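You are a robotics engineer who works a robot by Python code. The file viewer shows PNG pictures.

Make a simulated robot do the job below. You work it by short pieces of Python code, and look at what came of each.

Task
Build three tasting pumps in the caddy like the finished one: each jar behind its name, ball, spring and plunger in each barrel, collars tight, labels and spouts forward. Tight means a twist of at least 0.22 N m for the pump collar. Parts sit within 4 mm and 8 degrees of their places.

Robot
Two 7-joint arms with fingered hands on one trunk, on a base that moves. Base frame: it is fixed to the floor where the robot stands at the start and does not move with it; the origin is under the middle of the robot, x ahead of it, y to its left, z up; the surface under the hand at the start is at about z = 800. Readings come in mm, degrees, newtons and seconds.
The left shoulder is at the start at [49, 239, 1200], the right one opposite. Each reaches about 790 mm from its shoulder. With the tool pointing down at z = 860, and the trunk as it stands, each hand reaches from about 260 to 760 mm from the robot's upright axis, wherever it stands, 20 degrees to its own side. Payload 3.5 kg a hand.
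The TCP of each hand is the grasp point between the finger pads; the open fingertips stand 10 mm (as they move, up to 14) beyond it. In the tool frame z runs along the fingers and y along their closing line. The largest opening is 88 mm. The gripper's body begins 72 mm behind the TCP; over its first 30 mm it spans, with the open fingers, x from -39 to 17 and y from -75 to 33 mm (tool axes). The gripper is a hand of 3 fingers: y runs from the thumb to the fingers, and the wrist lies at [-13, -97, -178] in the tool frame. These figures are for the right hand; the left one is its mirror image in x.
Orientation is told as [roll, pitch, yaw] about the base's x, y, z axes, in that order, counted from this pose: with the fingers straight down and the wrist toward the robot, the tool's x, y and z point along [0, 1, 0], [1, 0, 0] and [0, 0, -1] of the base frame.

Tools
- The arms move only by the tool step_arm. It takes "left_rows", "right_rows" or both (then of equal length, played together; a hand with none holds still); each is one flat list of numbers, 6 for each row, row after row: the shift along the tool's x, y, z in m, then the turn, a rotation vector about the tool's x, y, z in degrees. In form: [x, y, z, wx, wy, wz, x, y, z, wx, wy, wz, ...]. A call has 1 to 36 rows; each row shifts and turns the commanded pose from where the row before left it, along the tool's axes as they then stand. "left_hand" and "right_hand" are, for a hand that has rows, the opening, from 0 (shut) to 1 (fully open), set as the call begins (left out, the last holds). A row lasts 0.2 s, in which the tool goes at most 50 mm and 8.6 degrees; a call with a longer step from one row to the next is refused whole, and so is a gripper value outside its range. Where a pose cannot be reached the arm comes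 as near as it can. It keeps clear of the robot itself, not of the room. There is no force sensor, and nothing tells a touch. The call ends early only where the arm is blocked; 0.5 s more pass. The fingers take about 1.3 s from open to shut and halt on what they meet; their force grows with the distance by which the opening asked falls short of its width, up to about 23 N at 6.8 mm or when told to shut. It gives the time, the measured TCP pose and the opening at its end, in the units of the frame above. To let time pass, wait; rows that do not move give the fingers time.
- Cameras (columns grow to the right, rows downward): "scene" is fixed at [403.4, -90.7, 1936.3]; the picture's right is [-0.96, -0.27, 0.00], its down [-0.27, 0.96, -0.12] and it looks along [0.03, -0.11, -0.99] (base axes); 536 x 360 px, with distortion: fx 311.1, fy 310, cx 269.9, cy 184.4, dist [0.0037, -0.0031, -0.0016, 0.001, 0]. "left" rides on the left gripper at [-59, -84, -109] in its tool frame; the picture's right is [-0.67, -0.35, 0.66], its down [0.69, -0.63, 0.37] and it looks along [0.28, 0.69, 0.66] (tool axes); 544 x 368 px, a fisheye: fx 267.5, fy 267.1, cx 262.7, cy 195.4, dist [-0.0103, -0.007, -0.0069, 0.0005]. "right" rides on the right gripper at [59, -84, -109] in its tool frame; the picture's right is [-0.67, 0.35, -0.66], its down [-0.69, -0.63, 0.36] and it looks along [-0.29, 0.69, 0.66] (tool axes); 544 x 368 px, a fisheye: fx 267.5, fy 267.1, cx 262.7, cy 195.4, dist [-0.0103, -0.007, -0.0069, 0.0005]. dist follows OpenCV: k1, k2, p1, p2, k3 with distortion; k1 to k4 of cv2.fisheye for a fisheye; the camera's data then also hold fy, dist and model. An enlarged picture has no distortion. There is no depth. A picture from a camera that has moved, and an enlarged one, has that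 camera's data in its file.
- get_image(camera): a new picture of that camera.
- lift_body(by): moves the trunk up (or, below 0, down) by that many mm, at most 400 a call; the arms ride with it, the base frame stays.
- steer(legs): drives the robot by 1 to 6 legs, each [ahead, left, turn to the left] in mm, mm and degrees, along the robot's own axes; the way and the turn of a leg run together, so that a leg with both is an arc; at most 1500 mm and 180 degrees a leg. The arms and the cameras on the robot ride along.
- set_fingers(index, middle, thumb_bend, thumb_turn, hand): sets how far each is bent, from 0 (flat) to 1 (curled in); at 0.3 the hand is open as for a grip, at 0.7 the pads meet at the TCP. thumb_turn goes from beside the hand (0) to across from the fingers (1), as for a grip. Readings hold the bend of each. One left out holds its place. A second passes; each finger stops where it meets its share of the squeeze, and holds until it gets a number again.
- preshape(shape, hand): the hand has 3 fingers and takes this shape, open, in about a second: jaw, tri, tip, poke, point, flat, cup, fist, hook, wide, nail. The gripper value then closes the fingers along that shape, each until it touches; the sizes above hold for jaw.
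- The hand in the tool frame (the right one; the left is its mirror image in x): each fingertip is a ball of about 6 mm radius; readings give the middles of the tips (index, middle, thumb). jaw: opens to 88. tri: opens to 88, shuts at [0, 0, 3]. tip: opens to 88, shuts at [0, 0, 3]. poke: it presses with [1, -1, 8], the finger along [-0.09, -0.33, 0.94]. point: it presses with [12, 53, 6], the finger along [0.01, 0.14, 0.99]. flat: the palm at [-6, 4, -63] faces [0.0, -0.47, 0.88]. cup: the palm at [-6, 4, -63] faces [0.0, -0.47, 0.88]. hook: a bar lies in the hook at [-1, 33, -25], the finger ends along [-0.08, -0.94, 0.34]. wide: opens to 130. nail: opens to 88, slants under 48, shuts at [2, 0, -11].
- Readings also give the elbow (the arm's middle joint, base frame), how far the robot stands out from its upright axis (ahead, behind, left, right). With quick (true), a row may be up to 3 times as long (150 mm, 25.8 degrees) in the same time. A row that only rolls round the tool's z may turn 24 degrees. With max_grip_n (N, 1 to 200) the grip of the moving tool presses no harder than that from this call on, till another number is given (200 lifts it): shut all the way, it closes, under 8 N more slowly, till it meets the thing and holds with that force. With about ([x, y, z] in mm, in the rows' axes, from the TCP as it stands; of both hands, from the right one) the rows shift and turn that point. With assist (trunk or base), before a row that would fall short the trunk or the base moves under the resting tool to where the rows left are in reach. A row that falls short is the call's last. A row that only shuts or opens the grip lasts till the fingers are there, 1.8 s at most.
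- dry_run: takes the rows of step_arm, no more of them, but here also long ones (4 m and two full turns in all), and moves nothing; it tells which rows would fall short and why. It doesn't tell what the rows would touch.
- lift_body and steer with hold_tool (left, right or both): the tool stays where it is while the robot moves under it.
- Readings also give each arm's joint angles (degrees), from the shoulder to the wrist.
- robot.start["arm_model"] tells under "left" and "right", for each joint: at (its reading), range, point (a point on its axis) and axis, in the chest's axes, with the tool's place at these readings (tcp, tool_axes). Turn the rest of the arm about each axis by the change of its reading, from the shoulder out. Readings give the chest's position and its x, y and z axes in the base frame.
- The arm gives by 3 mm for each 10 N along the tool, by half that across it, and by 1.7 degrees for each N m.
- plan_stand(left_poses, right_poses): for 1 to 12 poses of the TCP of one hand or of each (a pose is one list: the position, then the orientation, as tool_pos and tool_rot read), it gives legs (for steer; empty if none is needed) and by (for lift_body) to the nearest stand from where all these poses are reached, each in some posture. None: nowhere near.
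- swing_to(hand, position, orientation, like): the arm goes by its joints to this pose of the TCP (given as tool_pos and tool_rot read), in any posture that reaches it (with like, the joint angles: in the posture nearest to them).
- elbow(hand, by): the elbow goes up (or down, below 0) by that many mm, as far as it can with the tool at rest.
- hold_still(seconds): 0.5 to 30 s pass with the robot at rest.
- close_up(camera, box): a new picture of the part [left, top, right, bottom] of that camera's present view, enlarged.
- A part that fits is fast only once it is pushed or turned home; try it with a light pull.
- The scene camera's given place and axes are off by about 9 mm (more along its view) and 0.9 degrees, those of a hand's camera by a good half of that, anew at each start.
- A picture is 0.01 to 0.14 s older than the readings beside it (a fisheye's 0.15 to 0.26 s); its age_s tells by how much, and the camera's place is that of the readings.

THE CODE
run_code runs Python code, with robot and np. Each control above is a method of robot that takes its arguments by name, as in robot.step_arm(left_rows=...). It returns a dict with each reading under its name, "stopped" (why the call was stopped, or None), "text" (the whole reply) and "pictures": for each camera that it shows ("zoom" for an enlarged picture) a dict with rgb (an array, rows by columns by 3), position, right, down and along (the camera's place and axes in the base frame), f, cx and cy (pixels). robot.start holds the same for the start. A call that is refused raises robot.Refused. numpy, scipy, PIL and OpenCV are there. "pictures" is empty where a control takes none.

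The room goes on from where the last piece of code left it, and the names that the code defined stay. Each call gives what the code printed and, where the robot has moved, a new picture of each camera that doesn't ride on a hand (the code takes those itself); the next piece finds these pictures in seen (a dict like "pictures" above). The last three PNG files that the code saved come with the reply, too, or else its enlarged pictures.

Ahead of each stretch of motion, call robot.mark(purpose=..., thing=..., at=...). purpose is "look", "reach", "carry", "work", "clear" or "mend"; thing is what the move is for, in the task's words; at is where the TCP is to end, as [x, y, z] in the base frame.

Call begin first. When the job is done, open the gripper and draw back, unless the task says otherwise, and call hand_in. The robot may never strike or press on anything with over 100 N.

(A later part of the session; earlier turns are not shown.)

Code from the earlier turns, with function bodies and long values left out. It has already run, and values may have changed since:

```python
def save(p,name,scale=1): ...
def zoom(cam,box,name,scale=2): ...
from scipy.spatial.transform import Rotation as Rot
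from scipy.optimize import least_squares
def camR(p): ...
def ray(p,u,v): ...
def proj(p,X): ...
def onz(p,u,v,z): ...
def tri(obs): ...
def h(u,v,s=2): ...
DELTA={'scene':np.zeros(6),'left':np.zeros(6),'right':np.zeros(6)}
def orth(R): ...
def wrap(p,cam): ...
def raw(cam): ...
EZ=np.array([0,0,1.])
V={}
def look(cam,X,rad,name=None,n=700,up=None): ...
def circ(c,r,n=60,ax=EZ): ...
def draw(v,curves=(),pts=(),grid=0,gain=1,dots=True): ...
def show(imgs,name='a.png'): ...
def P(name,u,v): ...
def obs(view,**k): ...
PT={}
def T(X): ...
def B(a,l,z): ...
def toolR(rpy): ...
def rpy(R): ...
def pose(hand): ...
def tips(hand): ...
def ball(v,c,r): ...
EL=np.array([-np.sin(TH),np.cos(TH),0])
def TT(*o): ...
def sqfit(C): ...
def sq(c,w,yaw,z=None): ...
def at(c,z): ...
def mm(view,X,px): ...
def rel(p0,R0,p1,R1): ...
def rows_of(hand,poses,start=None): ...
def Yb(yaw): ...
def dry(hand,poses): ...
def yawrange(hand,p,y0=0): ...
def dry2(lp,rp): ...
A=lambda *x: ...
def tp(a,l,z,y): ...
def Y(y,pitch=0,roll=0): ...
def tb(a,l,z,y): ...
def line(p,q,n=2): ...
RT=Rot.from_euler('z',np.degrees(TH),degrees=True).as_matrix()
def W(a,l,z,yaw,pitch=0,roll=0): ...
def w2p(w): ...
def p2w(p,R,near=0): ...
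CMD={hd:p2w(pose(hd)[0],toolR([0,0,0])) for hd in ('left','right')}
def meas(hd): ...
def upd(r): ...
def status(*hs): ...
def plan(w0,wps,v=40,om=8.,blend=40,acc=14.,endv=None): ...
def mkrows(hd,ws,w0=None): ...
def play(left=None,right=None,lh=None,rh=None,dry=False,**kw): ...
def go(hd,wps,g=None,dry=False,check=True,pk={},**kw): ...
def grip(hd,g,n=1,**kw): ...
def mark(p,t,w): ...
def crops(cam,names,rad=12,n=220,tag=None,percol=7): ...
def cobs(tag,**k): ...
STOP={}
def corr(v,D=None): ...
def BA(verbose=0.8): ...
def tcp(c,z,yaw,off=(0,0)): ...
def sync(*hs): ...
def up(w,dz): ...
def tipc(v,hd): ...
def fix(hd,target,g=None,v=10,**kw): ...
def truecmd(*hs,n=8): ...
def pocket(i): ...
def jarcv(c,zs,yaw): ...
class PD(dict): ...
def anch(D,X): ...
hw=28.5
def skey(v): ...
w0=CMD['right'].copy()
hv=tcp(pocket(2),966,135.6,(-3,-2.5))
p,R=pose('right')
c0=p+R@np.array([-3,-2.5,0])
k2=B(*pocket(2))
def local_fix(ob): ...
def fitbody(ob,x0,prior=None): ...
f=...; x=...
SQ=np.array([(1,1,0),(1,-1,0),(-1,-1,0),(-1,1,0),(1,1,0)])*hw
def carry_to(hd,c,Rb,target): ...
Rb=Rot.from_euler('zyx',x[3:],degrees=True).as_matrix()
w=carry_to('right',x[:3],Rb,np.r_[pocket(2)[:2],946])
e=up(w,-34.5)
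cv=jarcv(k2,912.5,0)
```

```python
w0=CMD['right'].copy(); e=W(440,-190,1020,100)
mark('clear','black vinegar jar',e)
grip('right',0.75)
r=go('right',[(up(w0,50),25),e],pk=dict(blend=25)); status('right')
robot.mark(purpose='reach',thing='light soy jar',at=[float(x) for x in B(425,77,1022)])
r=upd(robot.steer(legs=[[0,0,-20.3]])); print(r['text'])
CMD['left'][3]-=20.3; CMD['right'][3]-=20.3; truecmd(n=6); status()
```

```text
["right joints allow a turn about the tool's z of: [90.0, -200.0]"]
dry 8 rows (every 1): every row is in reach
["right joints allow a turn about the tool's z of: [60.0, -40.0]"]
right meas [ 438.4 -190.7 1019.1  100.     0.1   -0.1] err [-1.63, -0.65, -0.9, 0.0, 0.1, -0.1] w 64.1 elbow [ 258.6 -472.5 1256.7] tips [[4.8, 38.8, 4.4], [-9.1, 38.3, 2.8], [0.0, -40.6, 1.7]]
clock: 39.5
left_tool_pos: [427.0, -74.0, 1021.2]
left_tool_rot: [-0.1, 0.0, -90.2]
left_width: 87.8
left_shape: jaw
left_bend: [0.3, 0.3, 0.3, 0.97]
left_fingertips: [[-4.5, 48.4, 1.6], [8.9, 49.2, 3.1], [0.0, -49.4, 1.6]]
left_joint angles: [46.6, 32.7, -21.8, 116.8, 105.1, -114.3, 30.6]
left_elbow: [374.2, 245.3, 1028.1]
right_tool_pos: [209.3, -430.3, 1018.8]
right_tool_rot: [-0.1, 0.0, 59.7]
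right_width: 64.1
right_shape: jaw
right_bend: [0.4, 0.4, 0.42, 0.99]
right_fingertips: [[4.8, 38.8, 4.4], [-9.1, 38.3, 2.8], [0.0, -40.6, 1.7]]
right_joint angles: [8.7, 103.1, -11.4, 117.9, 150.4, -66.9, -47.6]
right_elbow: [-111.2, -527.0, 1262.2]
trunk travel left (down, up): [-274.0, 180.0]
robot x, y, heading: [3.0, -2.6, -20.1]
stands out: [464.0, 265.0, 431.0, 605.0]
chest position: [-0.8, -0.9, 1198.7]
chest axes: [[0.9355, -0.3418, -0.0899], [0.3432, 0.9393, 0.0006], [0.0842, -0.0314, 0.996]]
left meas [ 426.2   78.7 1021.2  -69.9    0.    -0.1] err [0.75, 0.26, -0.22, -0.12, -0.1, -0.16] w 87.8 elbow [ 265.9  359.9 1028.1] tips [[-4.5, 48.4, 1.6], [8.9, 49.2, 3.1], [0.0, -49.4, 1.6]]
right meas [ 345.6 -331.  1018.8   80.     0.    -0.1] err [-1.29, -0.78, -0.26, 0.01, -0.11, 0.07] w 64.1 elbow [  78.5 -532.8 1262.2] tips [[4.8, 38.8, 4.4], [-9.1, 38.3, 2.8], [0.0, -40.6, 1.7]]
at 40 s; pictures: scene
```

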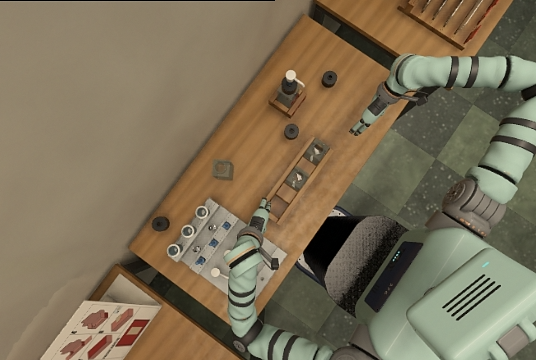

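```python
show([crops('left',['cFL','cBL','cFR','d1FL','d1FR','colA','fhead','fFL','prFR','h1','g1','p1','brFR','fFLb'],rad=18,n=200,tag='L2')],'a.png')
show([crops('right',['cFL','cFR','cBR','d1FL','colA','fhead','fFL','fFLb','h1','h2','g1','g2','p1','brFR'],rad=18,n=200,tag='R3')],'b.png')
show([raw('left'),raw('right')],'c.png')
```

```text
at 40 s; pictures: a.png, b.png, c.png
```

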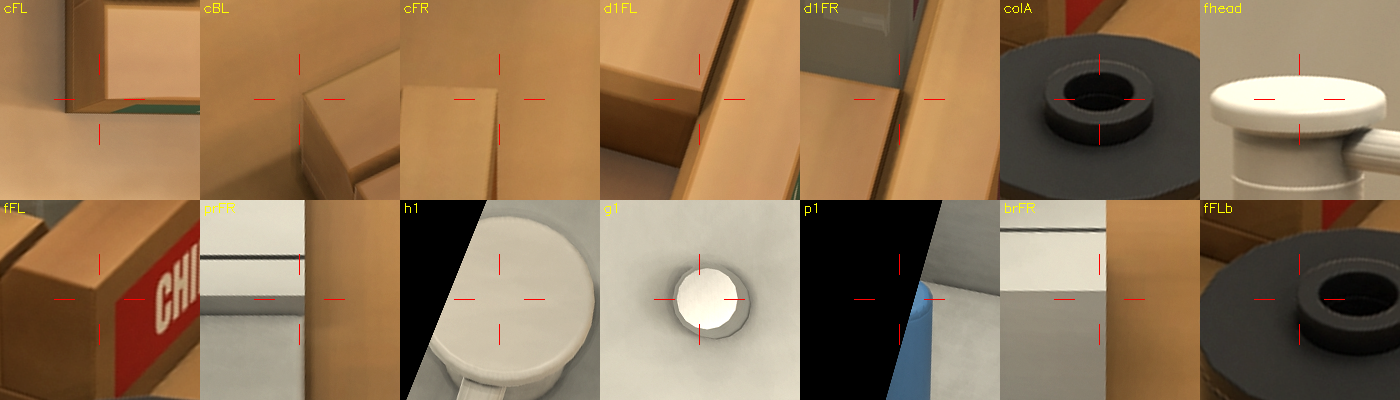

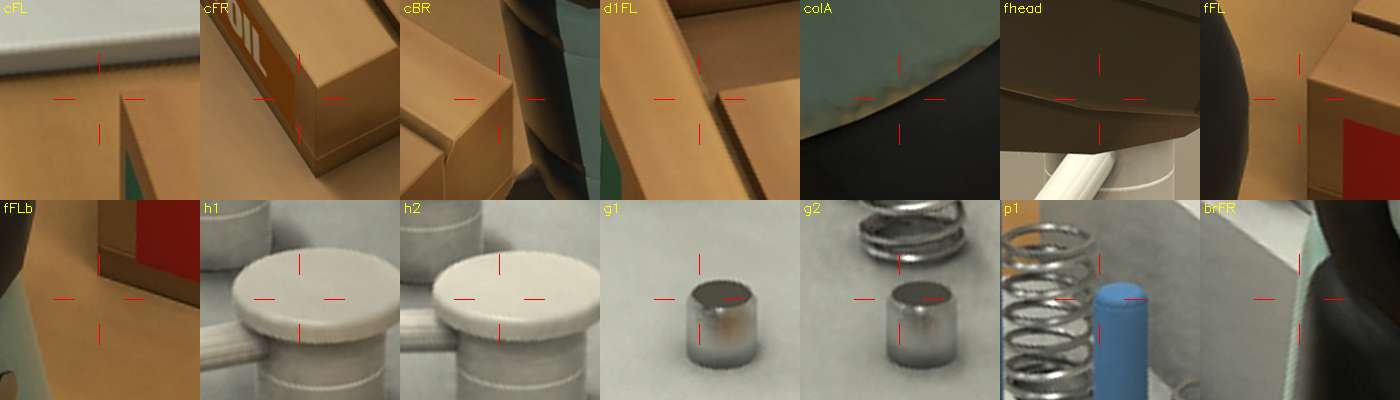

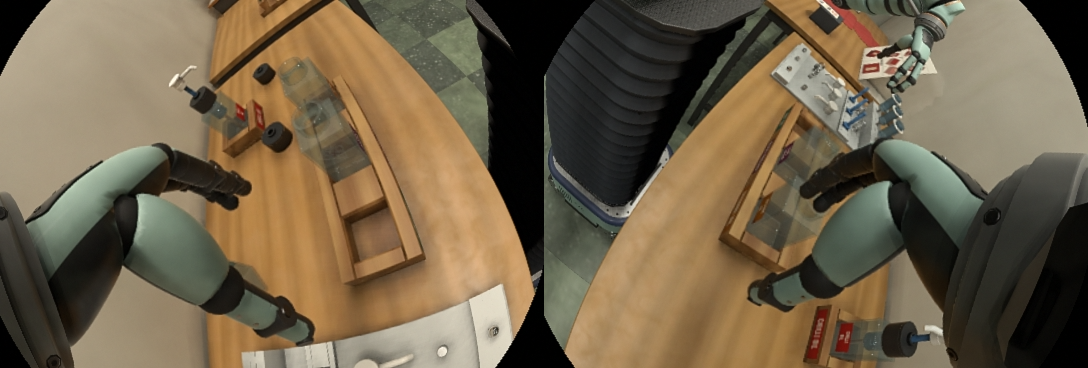

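```python
cobs('L2',cFL=(106,98),cBL=(103,95),cFR=(97,89),d1FL=(100,92),d1FR=(99,90),colA=(99,90),fhead=(98,91),fFL=(96,89),prFR=(105,95),g1=(107,98),brFR=(106,91))
cobs('R3',cFL=(121,94),cFR=(118,88),cBR=(112,83),d1FL=(119,92),fFL=(108,80),fFLb=(99,76),g1=(122,94),g2=(122,94),p1=(120,92),h1=(117,83))
obs('lj2',d1BR=(98,542),d1FR=(514,657))
BA(); print(np.array(anch({**DELTA,**STOP},None)))
for n in PT: print(n,T(PT[n]),end='; ')
```

```text
scene:403.4,-90.7,1936.3 rms 0.30 0 brFR:1.3
left:389.8,145.4,1119.6 rms 0.22 [0.7, -0.99, -0.45, 0.03, 0.09, -0.03] 
right:333.9,-157.1,1223.8 rms 0.28 [-0.19, 0.37, 0.95, 0.01, -0.07, -0.06] prBR:0.9 cFR:1.0
left:341.3,136.1,1130.5 rms 0.23 [-0.69, 0.86, 0.01, -0.09, -0.17, -0.03] 
right:444.8,-607.9,1091.4 rms 0.20 [-0.69, 0.06, 0.41, -0.04, -0.06, 0.01] 
right:416.7,-580.7,1035.0 rms 0.19 [1.27, -1.56, 0.16, 0.1, 0.06, -0.02] 
right:277.8,-437.0,1072.9 rms 0.11 [-0.49, -1.77, -0.98, 0.15, 0.07, -0.02] 
left:368.3,10.3,1131.2 rms 0.14 [0.32, 0.66, 0.2, -0.01, 0.03, 0.03] 
right:119.3,-472.3,1127.2 rms 0.21 [-1.17, -0.98, -0.71, 0.05, -0.15, 0.06] 
scene [-1.52, 4.36, 8.82, -0.84, -0.25, 0.1] sd [2.58, 2.93, 1.49, 0.15, 0.14, 0.09]
left [5.11, -3.03, 4.69, -0.2, -0.36, -0.17] sd [0.58, 0.57, 0.95, 0.12, 0.13, 0.11]
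right [6.67, 3.74, -9.12, -0.08, -0.3, -0.52] sd [0.49, 0.48, 0.86, 0.12, 0.12, 0.11]
[-0.6 -0.2  1.1  0.3  0.2 -0.3  0.7  0.5  0.4 -0.6  0.3 -0.9  0.8  0.4  0.9 -0.3]
brBR [617.6 133.3 852.8]; brFL [577.4 372.7 852.9]; brFR [577.5 133.4 853. ]; cBL [463.3  67.7 835.4]; cBR [ 464.3 -261.2  835.5]; cFL [363.7  67.2 835.3]; cFR [ 364.8 -261.7  835.5]; colA [ 530.3 -233.4  836.4]; colC [710.9 310.3 836.5]; d1BL [443.3 -14.8 835.5]; d1BR [443.6 -63.7 835.5]; d1FL [384.2 -15.1 835.5]; d1FR [384.  -63.9 835.5]; fFL [ 563.9 -276.7  835.5]; fFLb [ 564.9 -276.8  799.6]; fFR [ 564.7 -375.6  835.4]; fhead [ 613.5 -325.  1015.4]; g1 [368.3 177.9 819.1]; g2 [368.1 252.8 819.1]; g3 [368.  327.6 819.1]; h1 [452.9 178.  833.6]; h2 [452.8 252.6 833.4]; h3 [452.8 327.5 833.5]; p1 [517.9 178.  882.3]; p2 [517.9 253.3 882.3]; p3 [517.6 327.7 882.3]; prBR [538.2 133.  815.2]; prFL [497.6 372.4 815.3]; prFR [498.5 133.  815.4]; jBL [ 728.1 -401.4  907.2]; jBR [ 718.3 -457.6  907.1]; jFL [ 672.2 -391.6  907.2]; jFR [ 661.7 -447.2  907.2];
at 40 s; pictures: none, as the robot has not moved
```

```python
def camat(hd,w):
    b=raw(hd); p,R=pose(hd); p1,R1=w2p(w); v=dict(b); v['p0']=p1+R1@R.T@(b['p0']-p); v['R0']=b['R0']@R@R1.T; v['key']='none'; return v
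ims=[]
for w in [meas('right'),W(440,-400,990,65),W(460,-400,960,75)]:
    v=camat('right',w); print(T(v['p0']))
    ims.append(draw(v,[line(B(*pocket(i)[:2],930),B(*pocket(i)[:2],1050),8) for i in (1,2,3)]))
show(ims,'a.png')
soy=np.mean([onz(*P('s_soy2',*q),907) for q in [(66,160),(222,402),(475,256),(317,8)]],0); print(T(soy))
show([draw(look('scene',at(soy,870),65,'s_soy3',n=600),jarcv(soy,907,-58.4))],'b.png')
g=tcp(T(soy),898,31.6,(1,-1)); 
ws=plan(CMD['left'],[up(g,65),(g,14),up(g,60),tcp(pocket(1),950,-90),tcp(pocket(1),904,-90)],blend=15); play(left=ws,dry=True)
```

```text
[ 275.7 -401.6 1127.2]
[ 354.4 -450.2 1098.5]
[ 384.5 -464.3 1068.5]
[638.9  27.  907. ]
dry 37 rows (every 2): every row is in reach
at 40 s; pictures: scene, a.png, b.png
```

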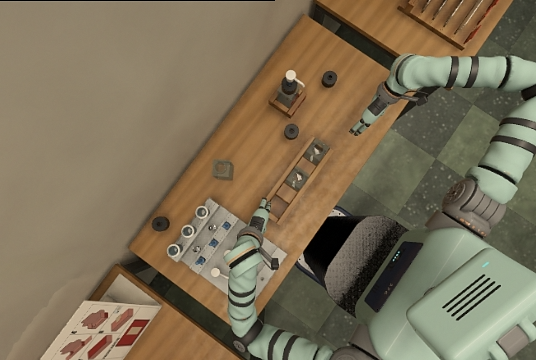

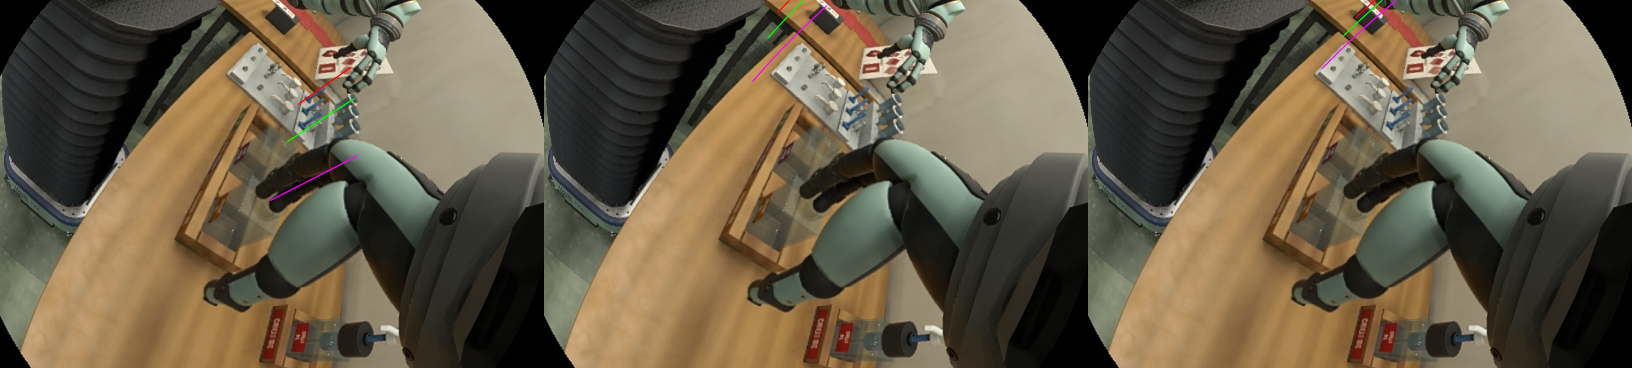

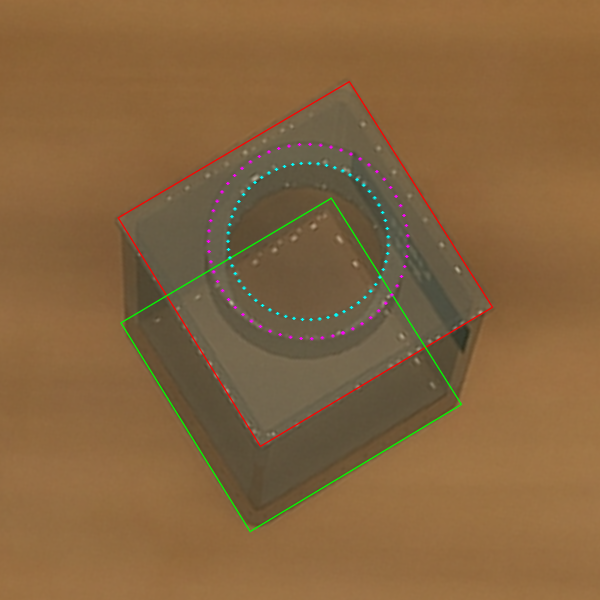

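```python
lp=plan(CMD['left'],[up(g,65),(g,14)],blend=20); rp=plan(CMD['right'],[W(400,-400,1000,82)],v=20)
if play(lp,rp,dry=True):
    mark('reach','light soy jar',g); play(lp,rp,lh=0.92); status()
cv=jarcv(soy,907,-58.4)
v=look('left',at(soy,900),65,n=600); w=look('scene',at(soy,900),70,n=600)
show([draw(v,cv+tipc(v,'left')),draw(w,cv+tipc(w,'left'))],'a.png')
```

```text
dry 19 rows (every 1): every row is in reach
["left joints allow a turn about the tool's z of: [100.0, -10.0]", "right joints allow a turn about the tool's z of: [80.0, -30.0]"]
left meas [639.7  25.7 897.2  31.8  -0.3   0.1] err [-0.6, -0.89, -0.8, 0.2, -0.3, 0.1] w 82.4 elbow [ 324.3  167.2 1088. ] tips [[-5.2, 45.7, 3.3], [8.8, 46.6, 2.8], [-0.3, -47.1, 2.1]]
right meas [ 398.6 -402.3  998.6   81.7   -0.1    0.1] err [-1.37, -2.29, -1.4, -0.3, -0.1, 0.1] w 64.1 elbow [ 109.6 -534.1 1200.9] tips [[4.8, 38.8, 4.4], [-9.1, 38.3, 2.8], [0.0, -40.6, 1.7]]
at 44 s; pictures: scene, a.png
```

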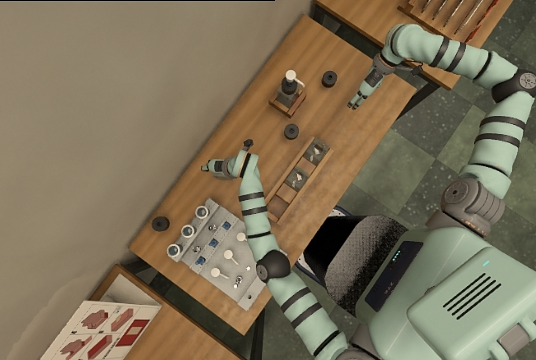

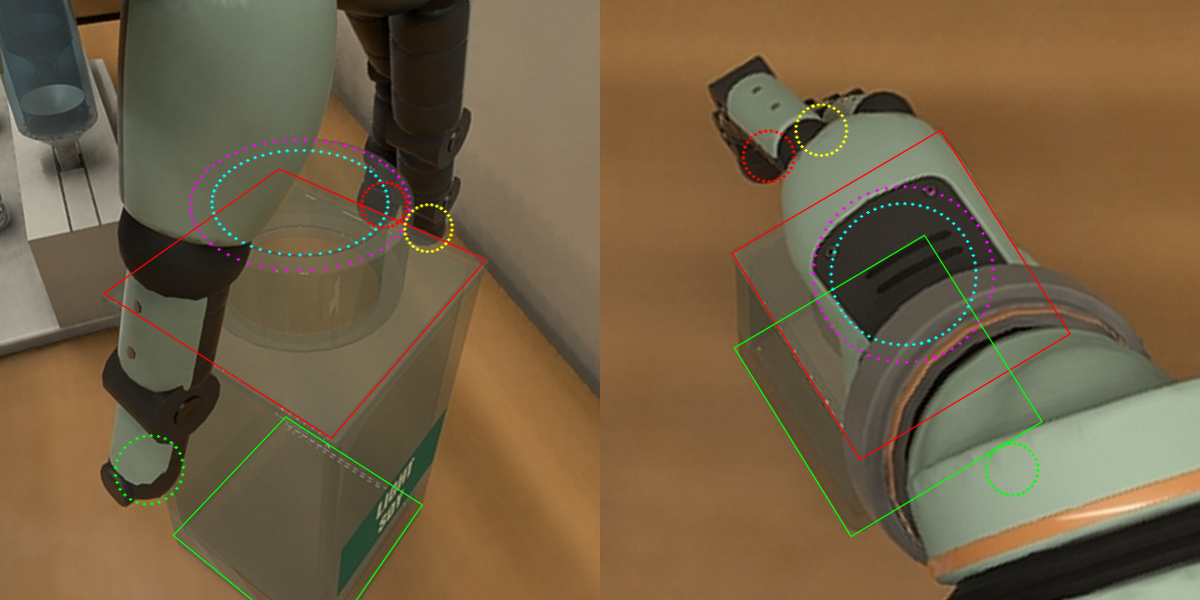

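```python
grip('left',0,max_grip_n=16); status('left')
w0=CMD['left'].copy(); hv=tcp(pocket(1),945,-90,(0,-1))
mark('carry','light soy jar',hv)
r=go('left',[(up(w0,58),20),up(hv,12),(hv,12)],pk=dict(blend=[25,8])); status('left')
p,R=pose('left'); c0=p+R@np.array([0,-1,0]); k1=B(*pocket(1))
cv=jarcv(c0,p[2]+10,0)+[sq(k1,60,0)]
show([draw(look('left',at(c0,900),85,'lj',n=600),cv),draw(look('scene',at(c0,900),75,'sj',n=600),cv),draw(look('right',at(c0,900),90,'rj',n=600),cv)],'a.png')
show([draw(look('left',at(k1,842),50,'lj2b',n=800),gain=1.4)],'b.png')
```

```text
["left joints allow a turn about the tool's z of: [100.0, -10.0]"]
left meas [639.7  25.6 897.4  31.8  -0.3   0. ] err [-0.57, -0.99, -0.6, 0.2, -0.3, 0.0] w 54.1 elbow [ 324.3  167.2 1088. ] tips [[-5.2, 21.8, 4.1], [9.0, 24.5, 2.3], [-0.3, -47.1, 2.1]]
dry 20 rows (every 1): every row is in reach
["left joints allow a turn about the tool's z of: [110.0, -100.0]"]
left meas [413.2  17.2 945.  -90.    0.4   0. ] err [-0.51, 0.21, 0.0, 0.0, 0.4, 0.0] w 53.5 elbow [ 275.   343.2 1027.9] tips [[-4.4, 22.9, 2.8], [10.7, 23.0, 3.1], [0.5, -42.8, 2.3]]
at 52 s; pictures: scene, a.png, b.png
```

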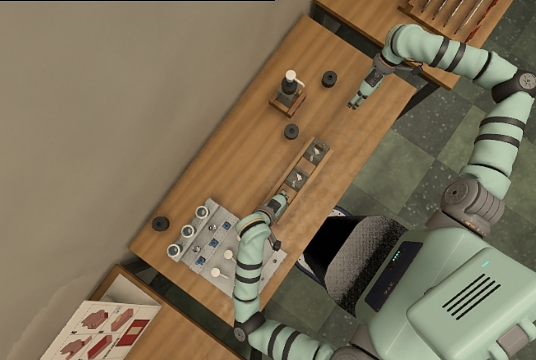

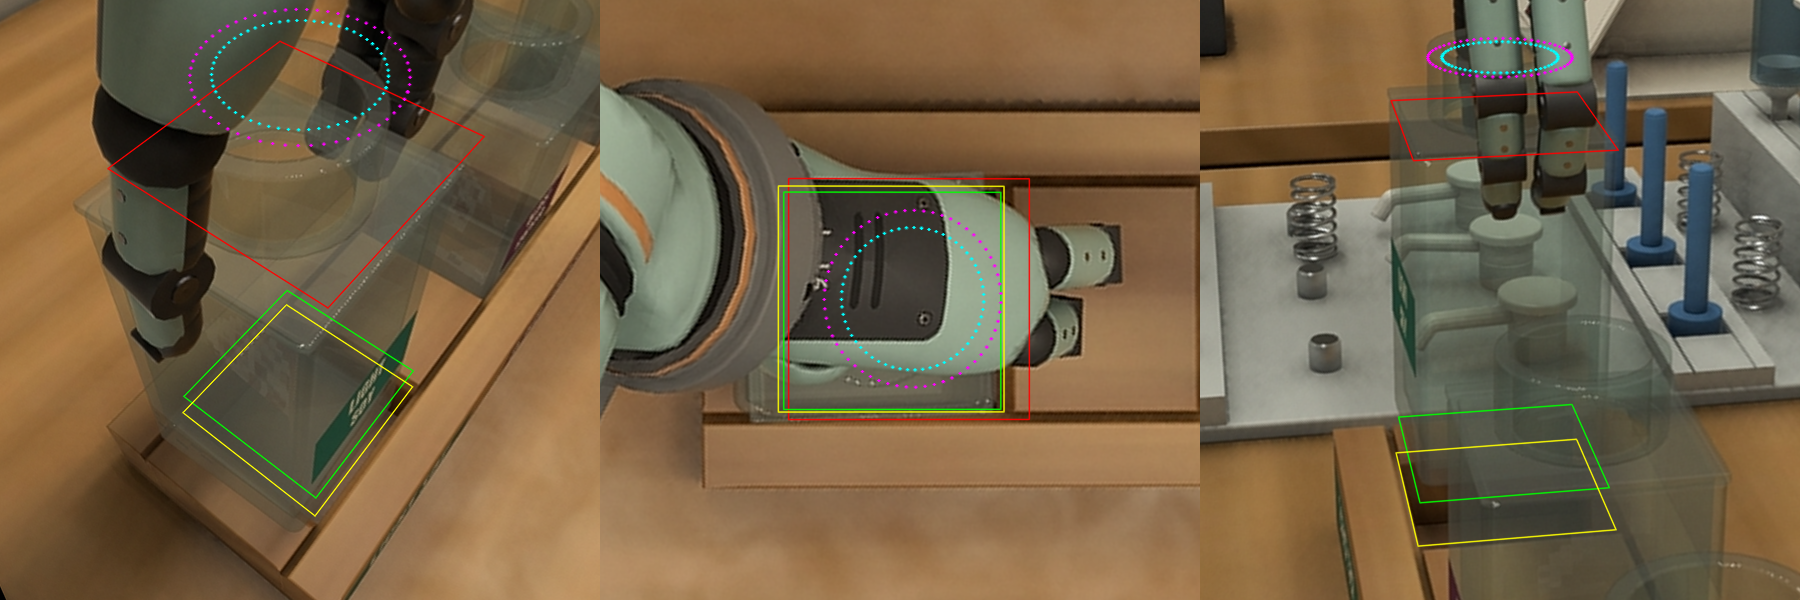

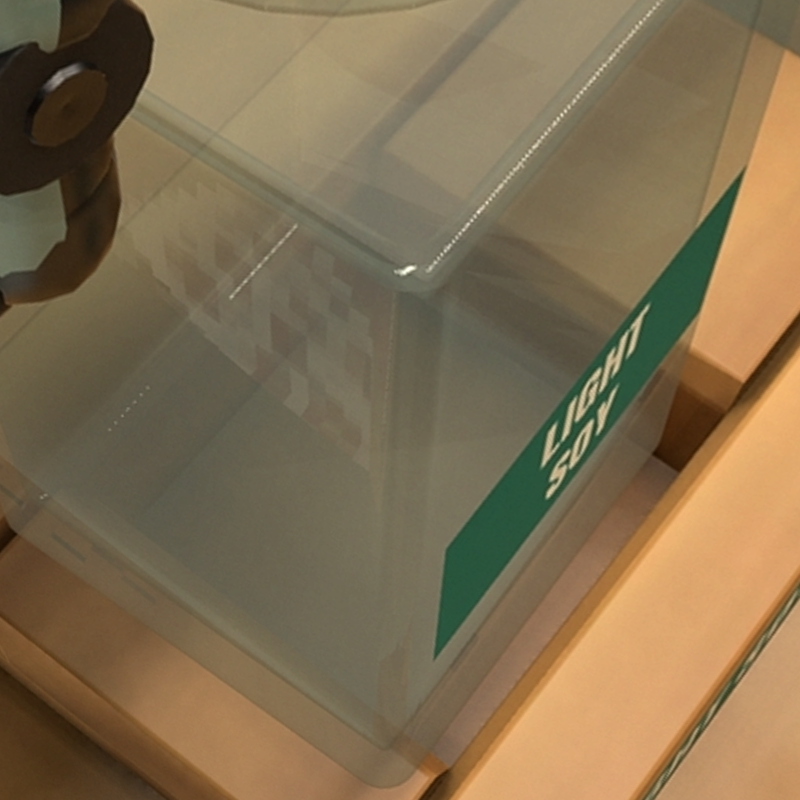

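```python
local_fix([('lj',PT['cBL'],106,427),('lj2b',PT['d1FL'],745,383)])
x,f=fitbody([('lj',(hw,hw,0),73,202),('lj',(-hw,hw,0),303,343),('sj',(-hw,hw,0),151,420),('sj',(hw,-hw,0),384,171),('rj',(-hw,hw,0),188,88),('lj2b',(-hw,hw,0),418,272),
  ('lj2b',(-28,28,-106),395,795),('lj2b',(-28,-28,-106),663,430),('lj2b',(28,28,-106),3,520)],np.r_[T(c0)[:2],952,0,0,0])
print('bottom',T(f((0,0,-106))),'pocket',pocket(1))
cv=[f(SQ),f(SQ+[0,0,-106]),sq(k1,60,0)]
show([draw(V[k],cv) for k in ('lj','sj','rj')],'a.png')
```

```text
left:367.6,-26.0,1053.9 [-1.4, 0.63, 1.29, -0.01, -0.1, 0.04] res [ 0.1 -0.1 -0.1 -0. ]
fit [414.1  27.6 954.9   2.1   0.5   2.2] res [-0.6 -0.1  0.2  0.4  0.5 -0.1  0.1 -0.1 -0.2  0.1 -0.1 -0.1 -0.3  0.3  0.4 -0.   0.1 -0.1]
bottom [413.1  31.7 849. ] pocket [413.7  18.  835.4]
at 52 s; pictures: a.png
```

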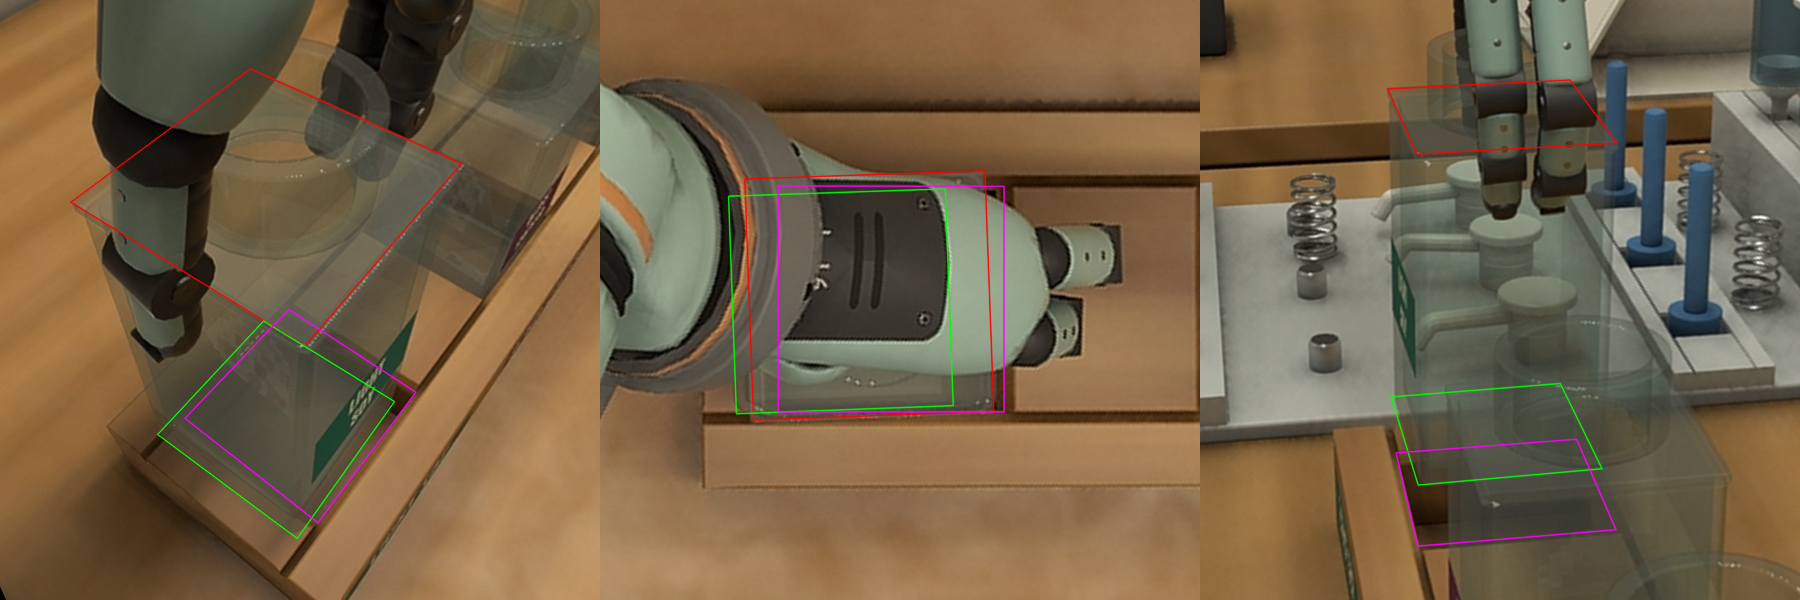

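```python
Rb=Rot.from_euler('zyx',x[3:],degrees=True).as_matrix()
w=carry_to('left',x[:3],Rb,np.r_[pocket(1)[:2],948]); e=up(w,-36); print(w)
mark('carry','light soy jar',e)
r=go('left',[(w,8),(e,8)],pk=dict(blend=2),check=False); status('left')
cv=jarcv(k1,912.5,0)
show([draw(look('left',at(k1,880),85,'lj',n=600),cv),draw(look('scene',at(k1,880),75,'sj',n=600),cv),draw(look('right',at(k1,880),90,'rj',n=600),cv)],'a.png')
```

```text
[413.    7.1 938.5 -92.1  -2.2   0.5]
["left joints allow a turn about the tool's z of: [230.0, -110.0]"]
left meas [412.1   6.8 905.2 -91.9  -2.1   0.6] err [-0.85, -0.27, 2.69, 0.19, 0.12, 0.07] w 51.9 elbow [ 258.1  328.9 1001.2] tips [[-4.7, 22.1, 4.2], [8.7, 22.1, 3.9], [0.9, -44.3, 1.5]]
at 53 s; pictures: scene, a.png
```

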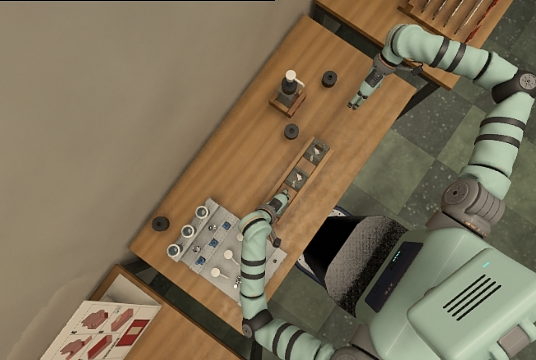

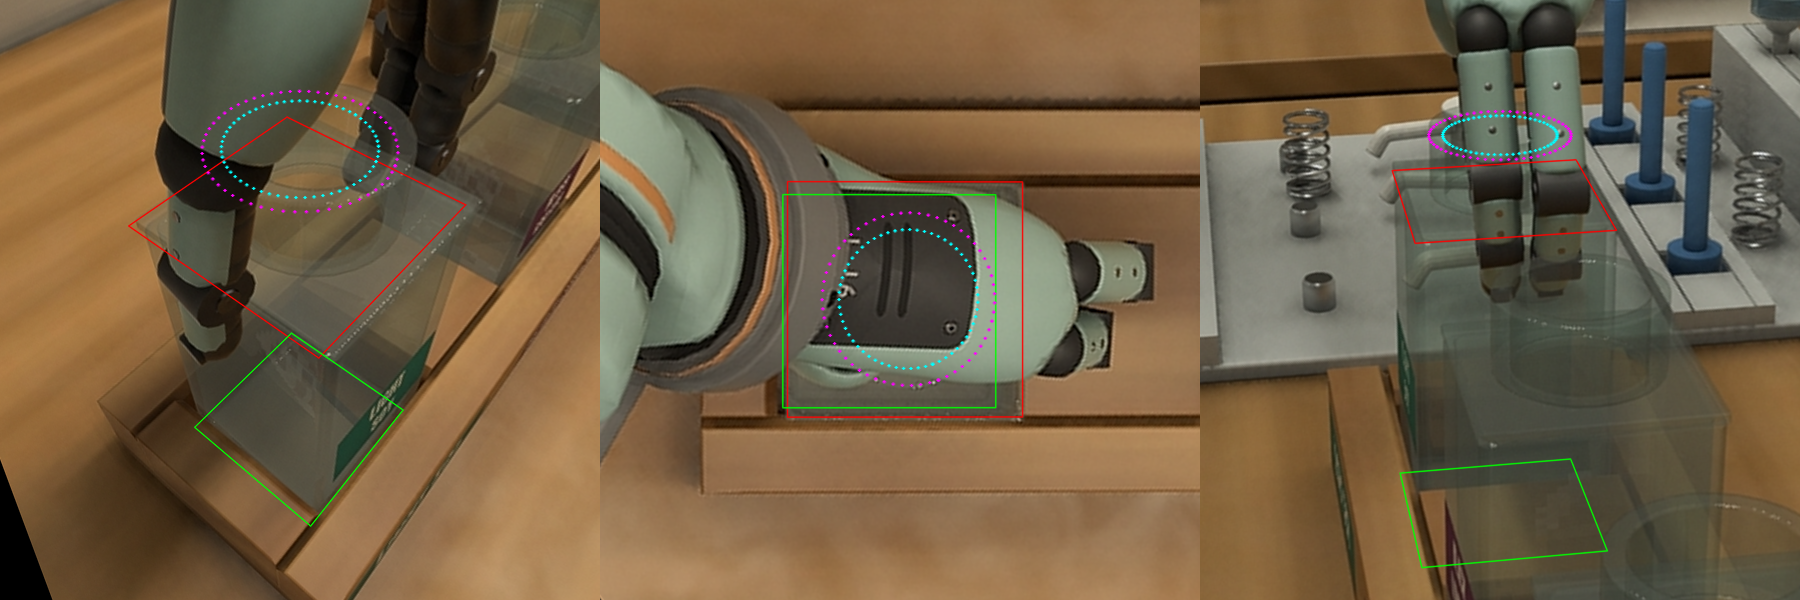

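```python
bar=[tri([P('l_b1',342,174),P('r_b1',345,194)])[0]]; print(T(bar[0]))
fl=tri([P('l_b1',342,226),P('r_b1',345,239)])[0]; print('flange',T(fl))
for q in [(731,245),(440,251),(157,257)]: print(T(onz(*P('s_rack',*q),fl[2])))
w0=CMD['left'].copy(); g=tcp(T(bar[0]),936.5,-60,(2,0))
mark('clear','light soy jar',up(w0,50))
grip('left',1.0,max_grip_n=200)
mark('reach','barrel',g)
go('left',[(w0+[0,3,55,0,0,0],25),W(470,70,985,-80)],pk=dict(blend=20,endv=25)); 
go('left',[up(g,45),(up(g,22),12)],g=0.47,pk=dict(blend=15)); status('left')
def barcv(c): return [circ(c,15),circ(c-[0,0,10],20.5),circ(c-[0,0,67],15)]
v=look('left',bar[0],45,'lb',n=600); w=look('right',bar[0],45,n=600)
show([draw(v,barcv(bar[0])+tipc(v,'left')),draw(w,barcv(bar[0])+tipc(w,'left'))],'a.png')
show([draw(look('scene',B(*pocket(i)[:2],933),40,f's_k{i}',n=600),jarcv(B(*pocket(i)),913,0),gain=1.5) for i in (1,2,3)],'b.png')
```

```text
[598.  178.  936.9]
flange [598. 178. 927.]
[597.7 178.3 927. ]
[597.7 253.3 927. ]
[597.6 328.1 927. ]
["left joints allow a turn about the tool's z of: [230.0, -110.0]"]
dry 6 rows (every 1): every row is in reach
["left joints allow a turn about the tool's z of: [80.0, -110.0]"]
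dry 8 rows (every 1): every row is in reach
["left joints allow a turn about the tool's z of: [50.0, -160.0]"]
left meas [596.  176.5 957.7 -60.1   0.2  -0.1] err [-0.3, -0.5, -0.8, -0.1, 0.2, -0.1] w 40.6 elbow [ 295.2  365.8 1078.9] tips [[-5.4, 26.5, 3.3], [9.5, 27.6, 3.7], [1.1, -27.5, 3.2]]
at 63 s; pictures: scene, a.png, b.png
```

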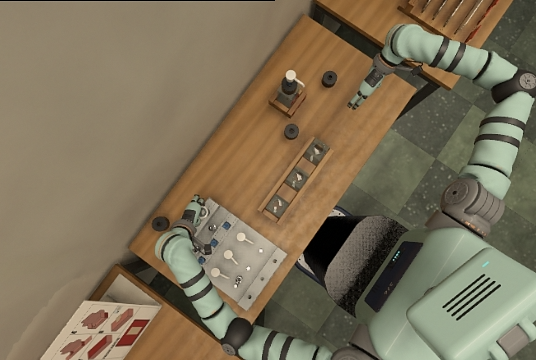

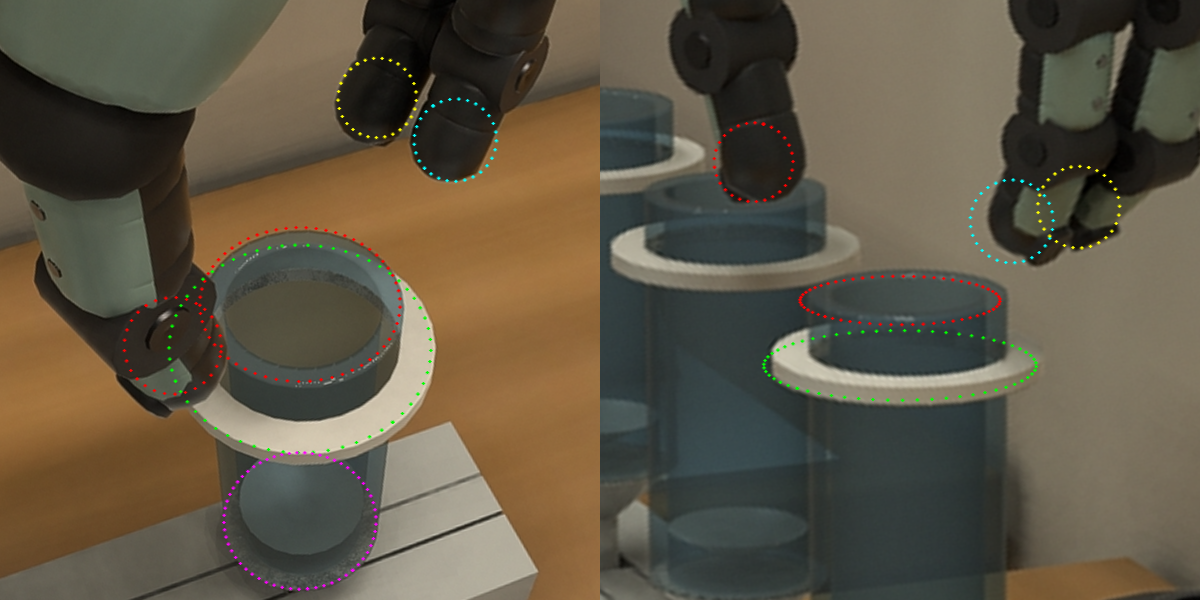

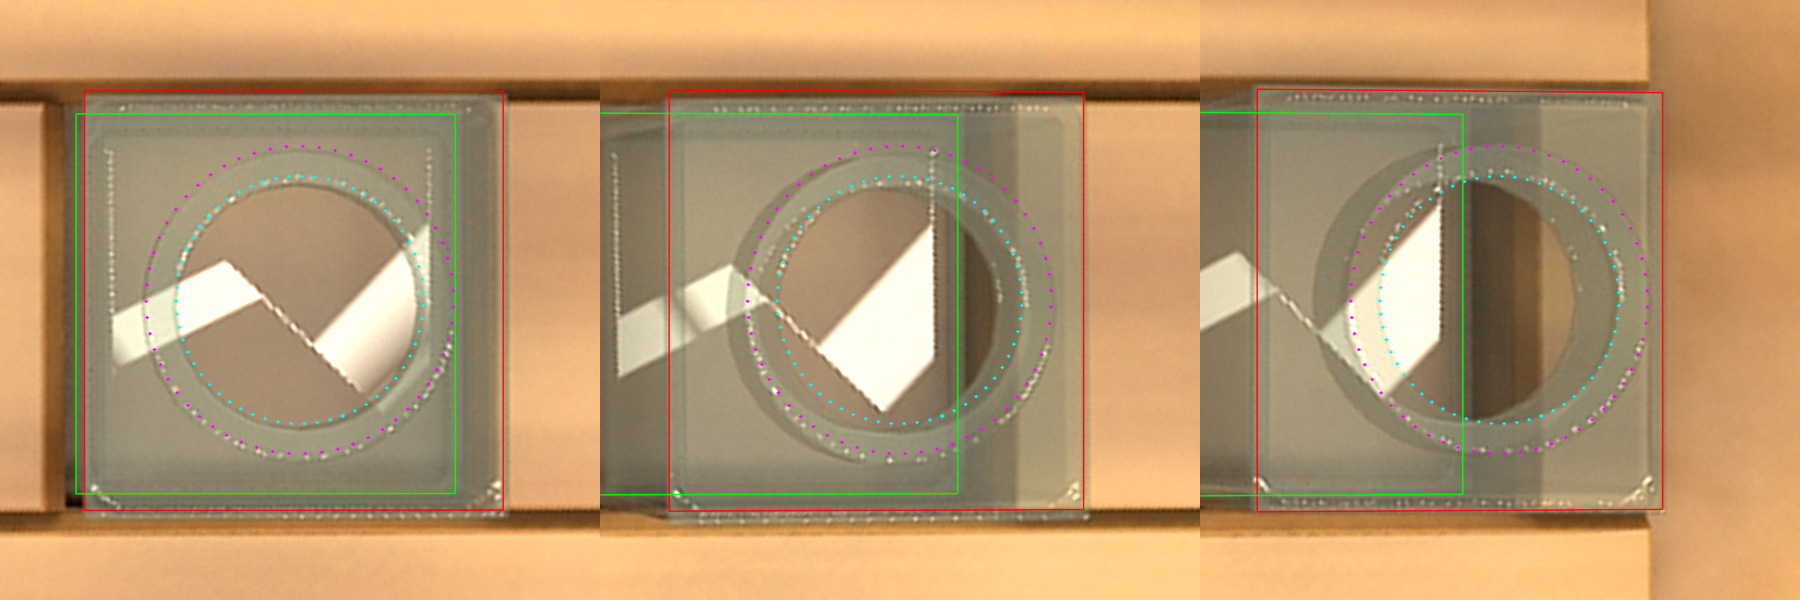

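```python
NECK={1:np.array([413.1,18.0,933.5]),2:np.array([413.2,-96.9,933.5]),3:np.array([414.9,-211.9,933.5])}
mark('reach','barrel',g)
fix('left',tcp(T(bar[0]),937,-60,(2,0))); status('left')
grip('left',0.28); status('left')
v=look('left',bar[0],45,'lb',n=600); w=look('right',bar[0],45,n=600)
show([draw(v,barcv(bar[0])+tipc(v,'left')),draw(w,barcv(bar[0])+tipc(w,'left'))],'a.png')
show([crops('right',['cFL','cFR','cBR','d1FL','h1','h2','g1','g2','p1','p2','brFR','prFR','colA','fFL'],rad=18,n=200,tag='R4')],'b.png')
```

```text
["left joints allow a turn about the tool's z of: [40.0, -160.0]"]
left meas [595.3 178.2 936.  -60.   -0.2  -0.1] err [-1.32, 0.65, -1.8, -0.1, 0.0, -0.2] w 40.6 elbow [ 290.   364.3 1064.6] tips [[-5.4, 26.5, 3.3], [9.5, 27.6, 3.7], [1.1, -27.5, 3.2]]
["left joints allow a turn about the tool's z of: [40.0, -160.0]"]
left meas [595.2 176.6 937.  -60.   -0.2  -0.1] err [-1.37, -0.96, -0.8, -0.1, 0.0, -0.2] w 26.5 elbow [ 290.3  363.2 1067.9] tips [[-5.2, 18.6, 3.4], [9.3, 21.4, 4.3], [0.8, -17.7, 1.6]]
at 65 s; pictures: scene, a.png, b.png
```

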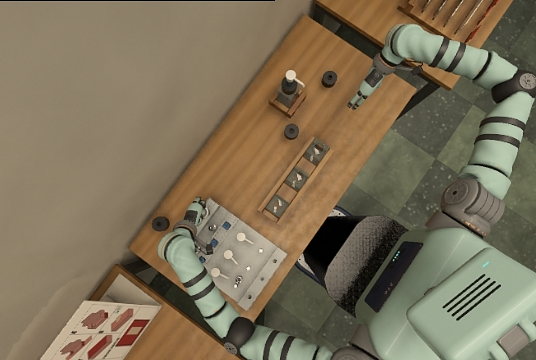

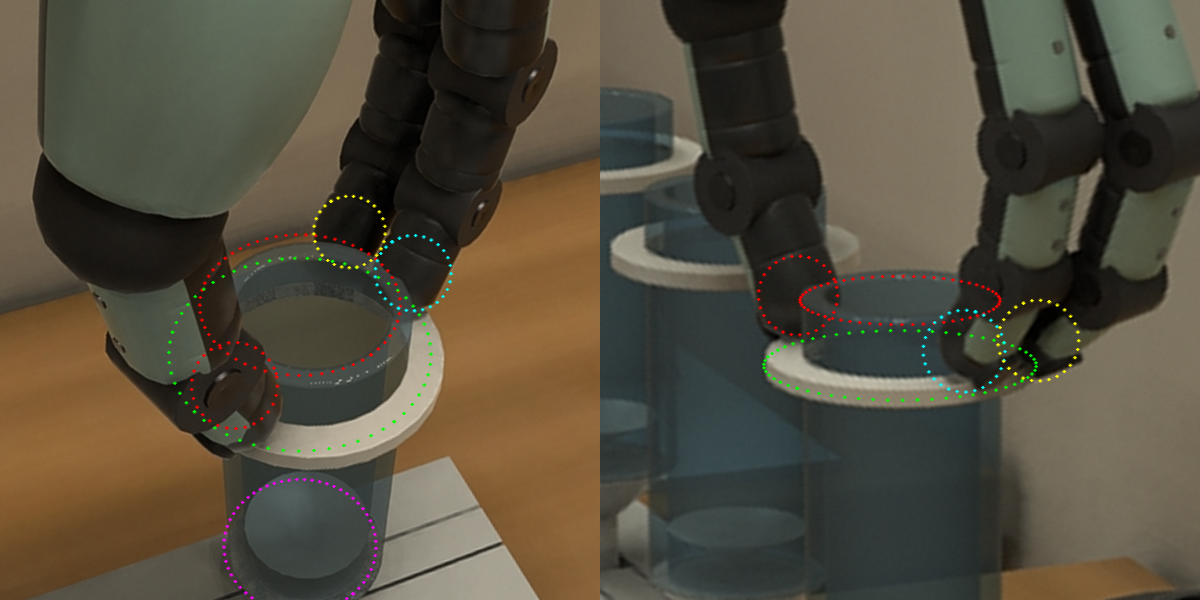

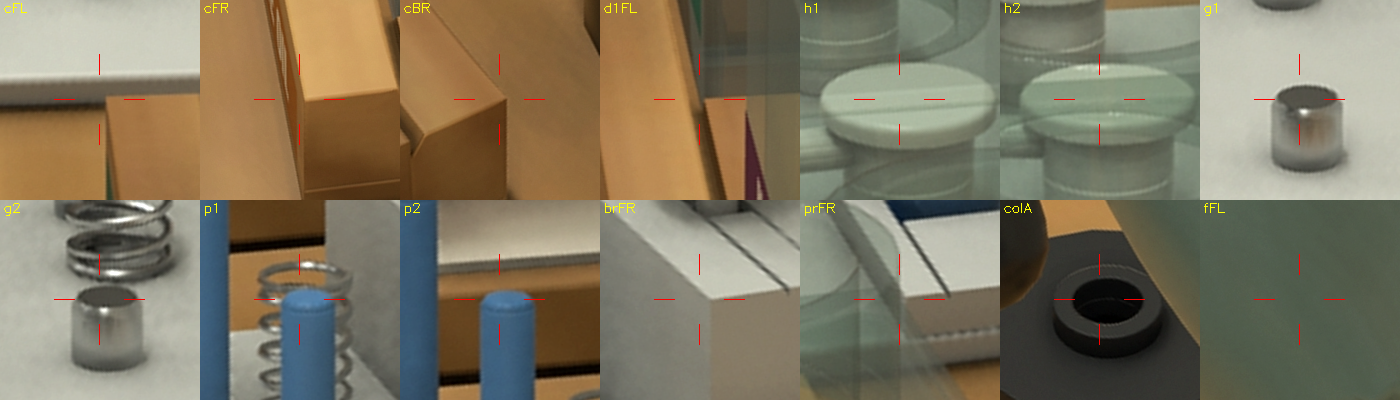

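```python
cobs('R4',cFL=(106,97),cFR=(104,100),cBR=(106,99),d1FL=(106,99),g1=(107,97),g2=(107,97),p1=(108,97),p2=(108,98),brFR=(109,101),prFR=(106,97),colA=(108,100))
BA(2.)
w0=CMD['left'].copy(); hv=tcp(NECK[3],1076,-60,(2,0))
mark('carry','barrel',hv)
r=go('left',[(up(w0,55),14),W(560,110,1085,-60),W(450,-150,1090,-60),hv],pk=dict(blend=[20,60,30])); status('left')
def held(hd,off): p,R=pose(hd); return p+R@np.array(off,float)
def barcv(c,ax=EZ): return [circ(c,15,ax=ax),circ(c-10*ax,20.5,ax=ax),circ(c-67*ax,15,ax=ax),line(c,c-131*ax)]
c=held('left',(2,0,0)); cv=barcv(c)+[circ(B(*NECK[3]),16.5)]
show([draw(look('left',c-60*EZ,70,'lb',n=800),cv),draw(look('right',c-70*EZ,90,'rb',n=800),cv)],'a.png')
```

```text
scene:403.4,-90.7,1936.3 rms 0.31 0 
left:389.8,145.4,1119.6 rms 0.22 [0.78, -1.01, -0.47, 0.01, 0.09, -0.02] 
right:333.9,-157.1,1223.8 rms 0.28 [-0.06, 0.35, 0.88, 0.01, -0.08, -0.05] 
left:341.3,136.1,1130.5 rms 0.22 [-0.7, 0.83, 0.0, -0.09, -0.16, -0.04] 
right:444.8,-607.9,1091.4 rms 0.20 [-0.62, -0.11, 0.46, -0.02, -0.05, 0.02] 
right:416.7,-580.7,1035.0 rms 0.19 [1.43, -1.58, 0.2, 0.1, 0.07, -0.02] 
right:277.8,-437.0,1072.9 rms 0.11 [-0.51, -1.6, -1.05, 0.12, 0.05, -0.0] 
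left:368.3,10.3,1131.2 rms 0.15 [0.3, 0.72, 0.24, -0.0, 0.03, 0.03] 
right:119.3,-472.3,1127.2 rms 0.21 [-1.08, -0.71, -0.94, 0.07, -0.14, 0.08] 
right:143.0,-559.9,1106.0 rms 0.09 [-0.45, -0.49, 0.24, 0.03, -0.0, -0.06] 
scene [-1.82, 4.32, 8.69, -0.83, -0.23, 0.06] sd [2.5, 2.78, 1.45, 0.14, 0.13, 0.08]
left [5.1, -3.11, 4.74, -0.23, -0.35, -0.19] sd [0.57, 0.57, 0.93, 0.12, 0.13, 0.11]
right [6.69, 3.68, -8.92, -0.08, -0.32, -0.56] sd [0.46, 0.45, 0.82, 0.11, 0.11, 0.1]
dry 17 rows (every 1): every row is in reach
["left joints allow a turn about the tool's z of: [70.0, -70.0]"]
left meas [ 411.9 -213.  1075.1  -60.1    0.1    0.1] err [-1.28, -0.13, -0.9, -0.1, 0.1, 0.1] w 23.7 elbow [ 342.7  151.4 1168.7] tips [[-5.0, 19.0, 4.8], [10.0, 18.0, 3.0], [0.5, -19.0, 2.9]]
at 69 s; pictures: scene, a.png
```

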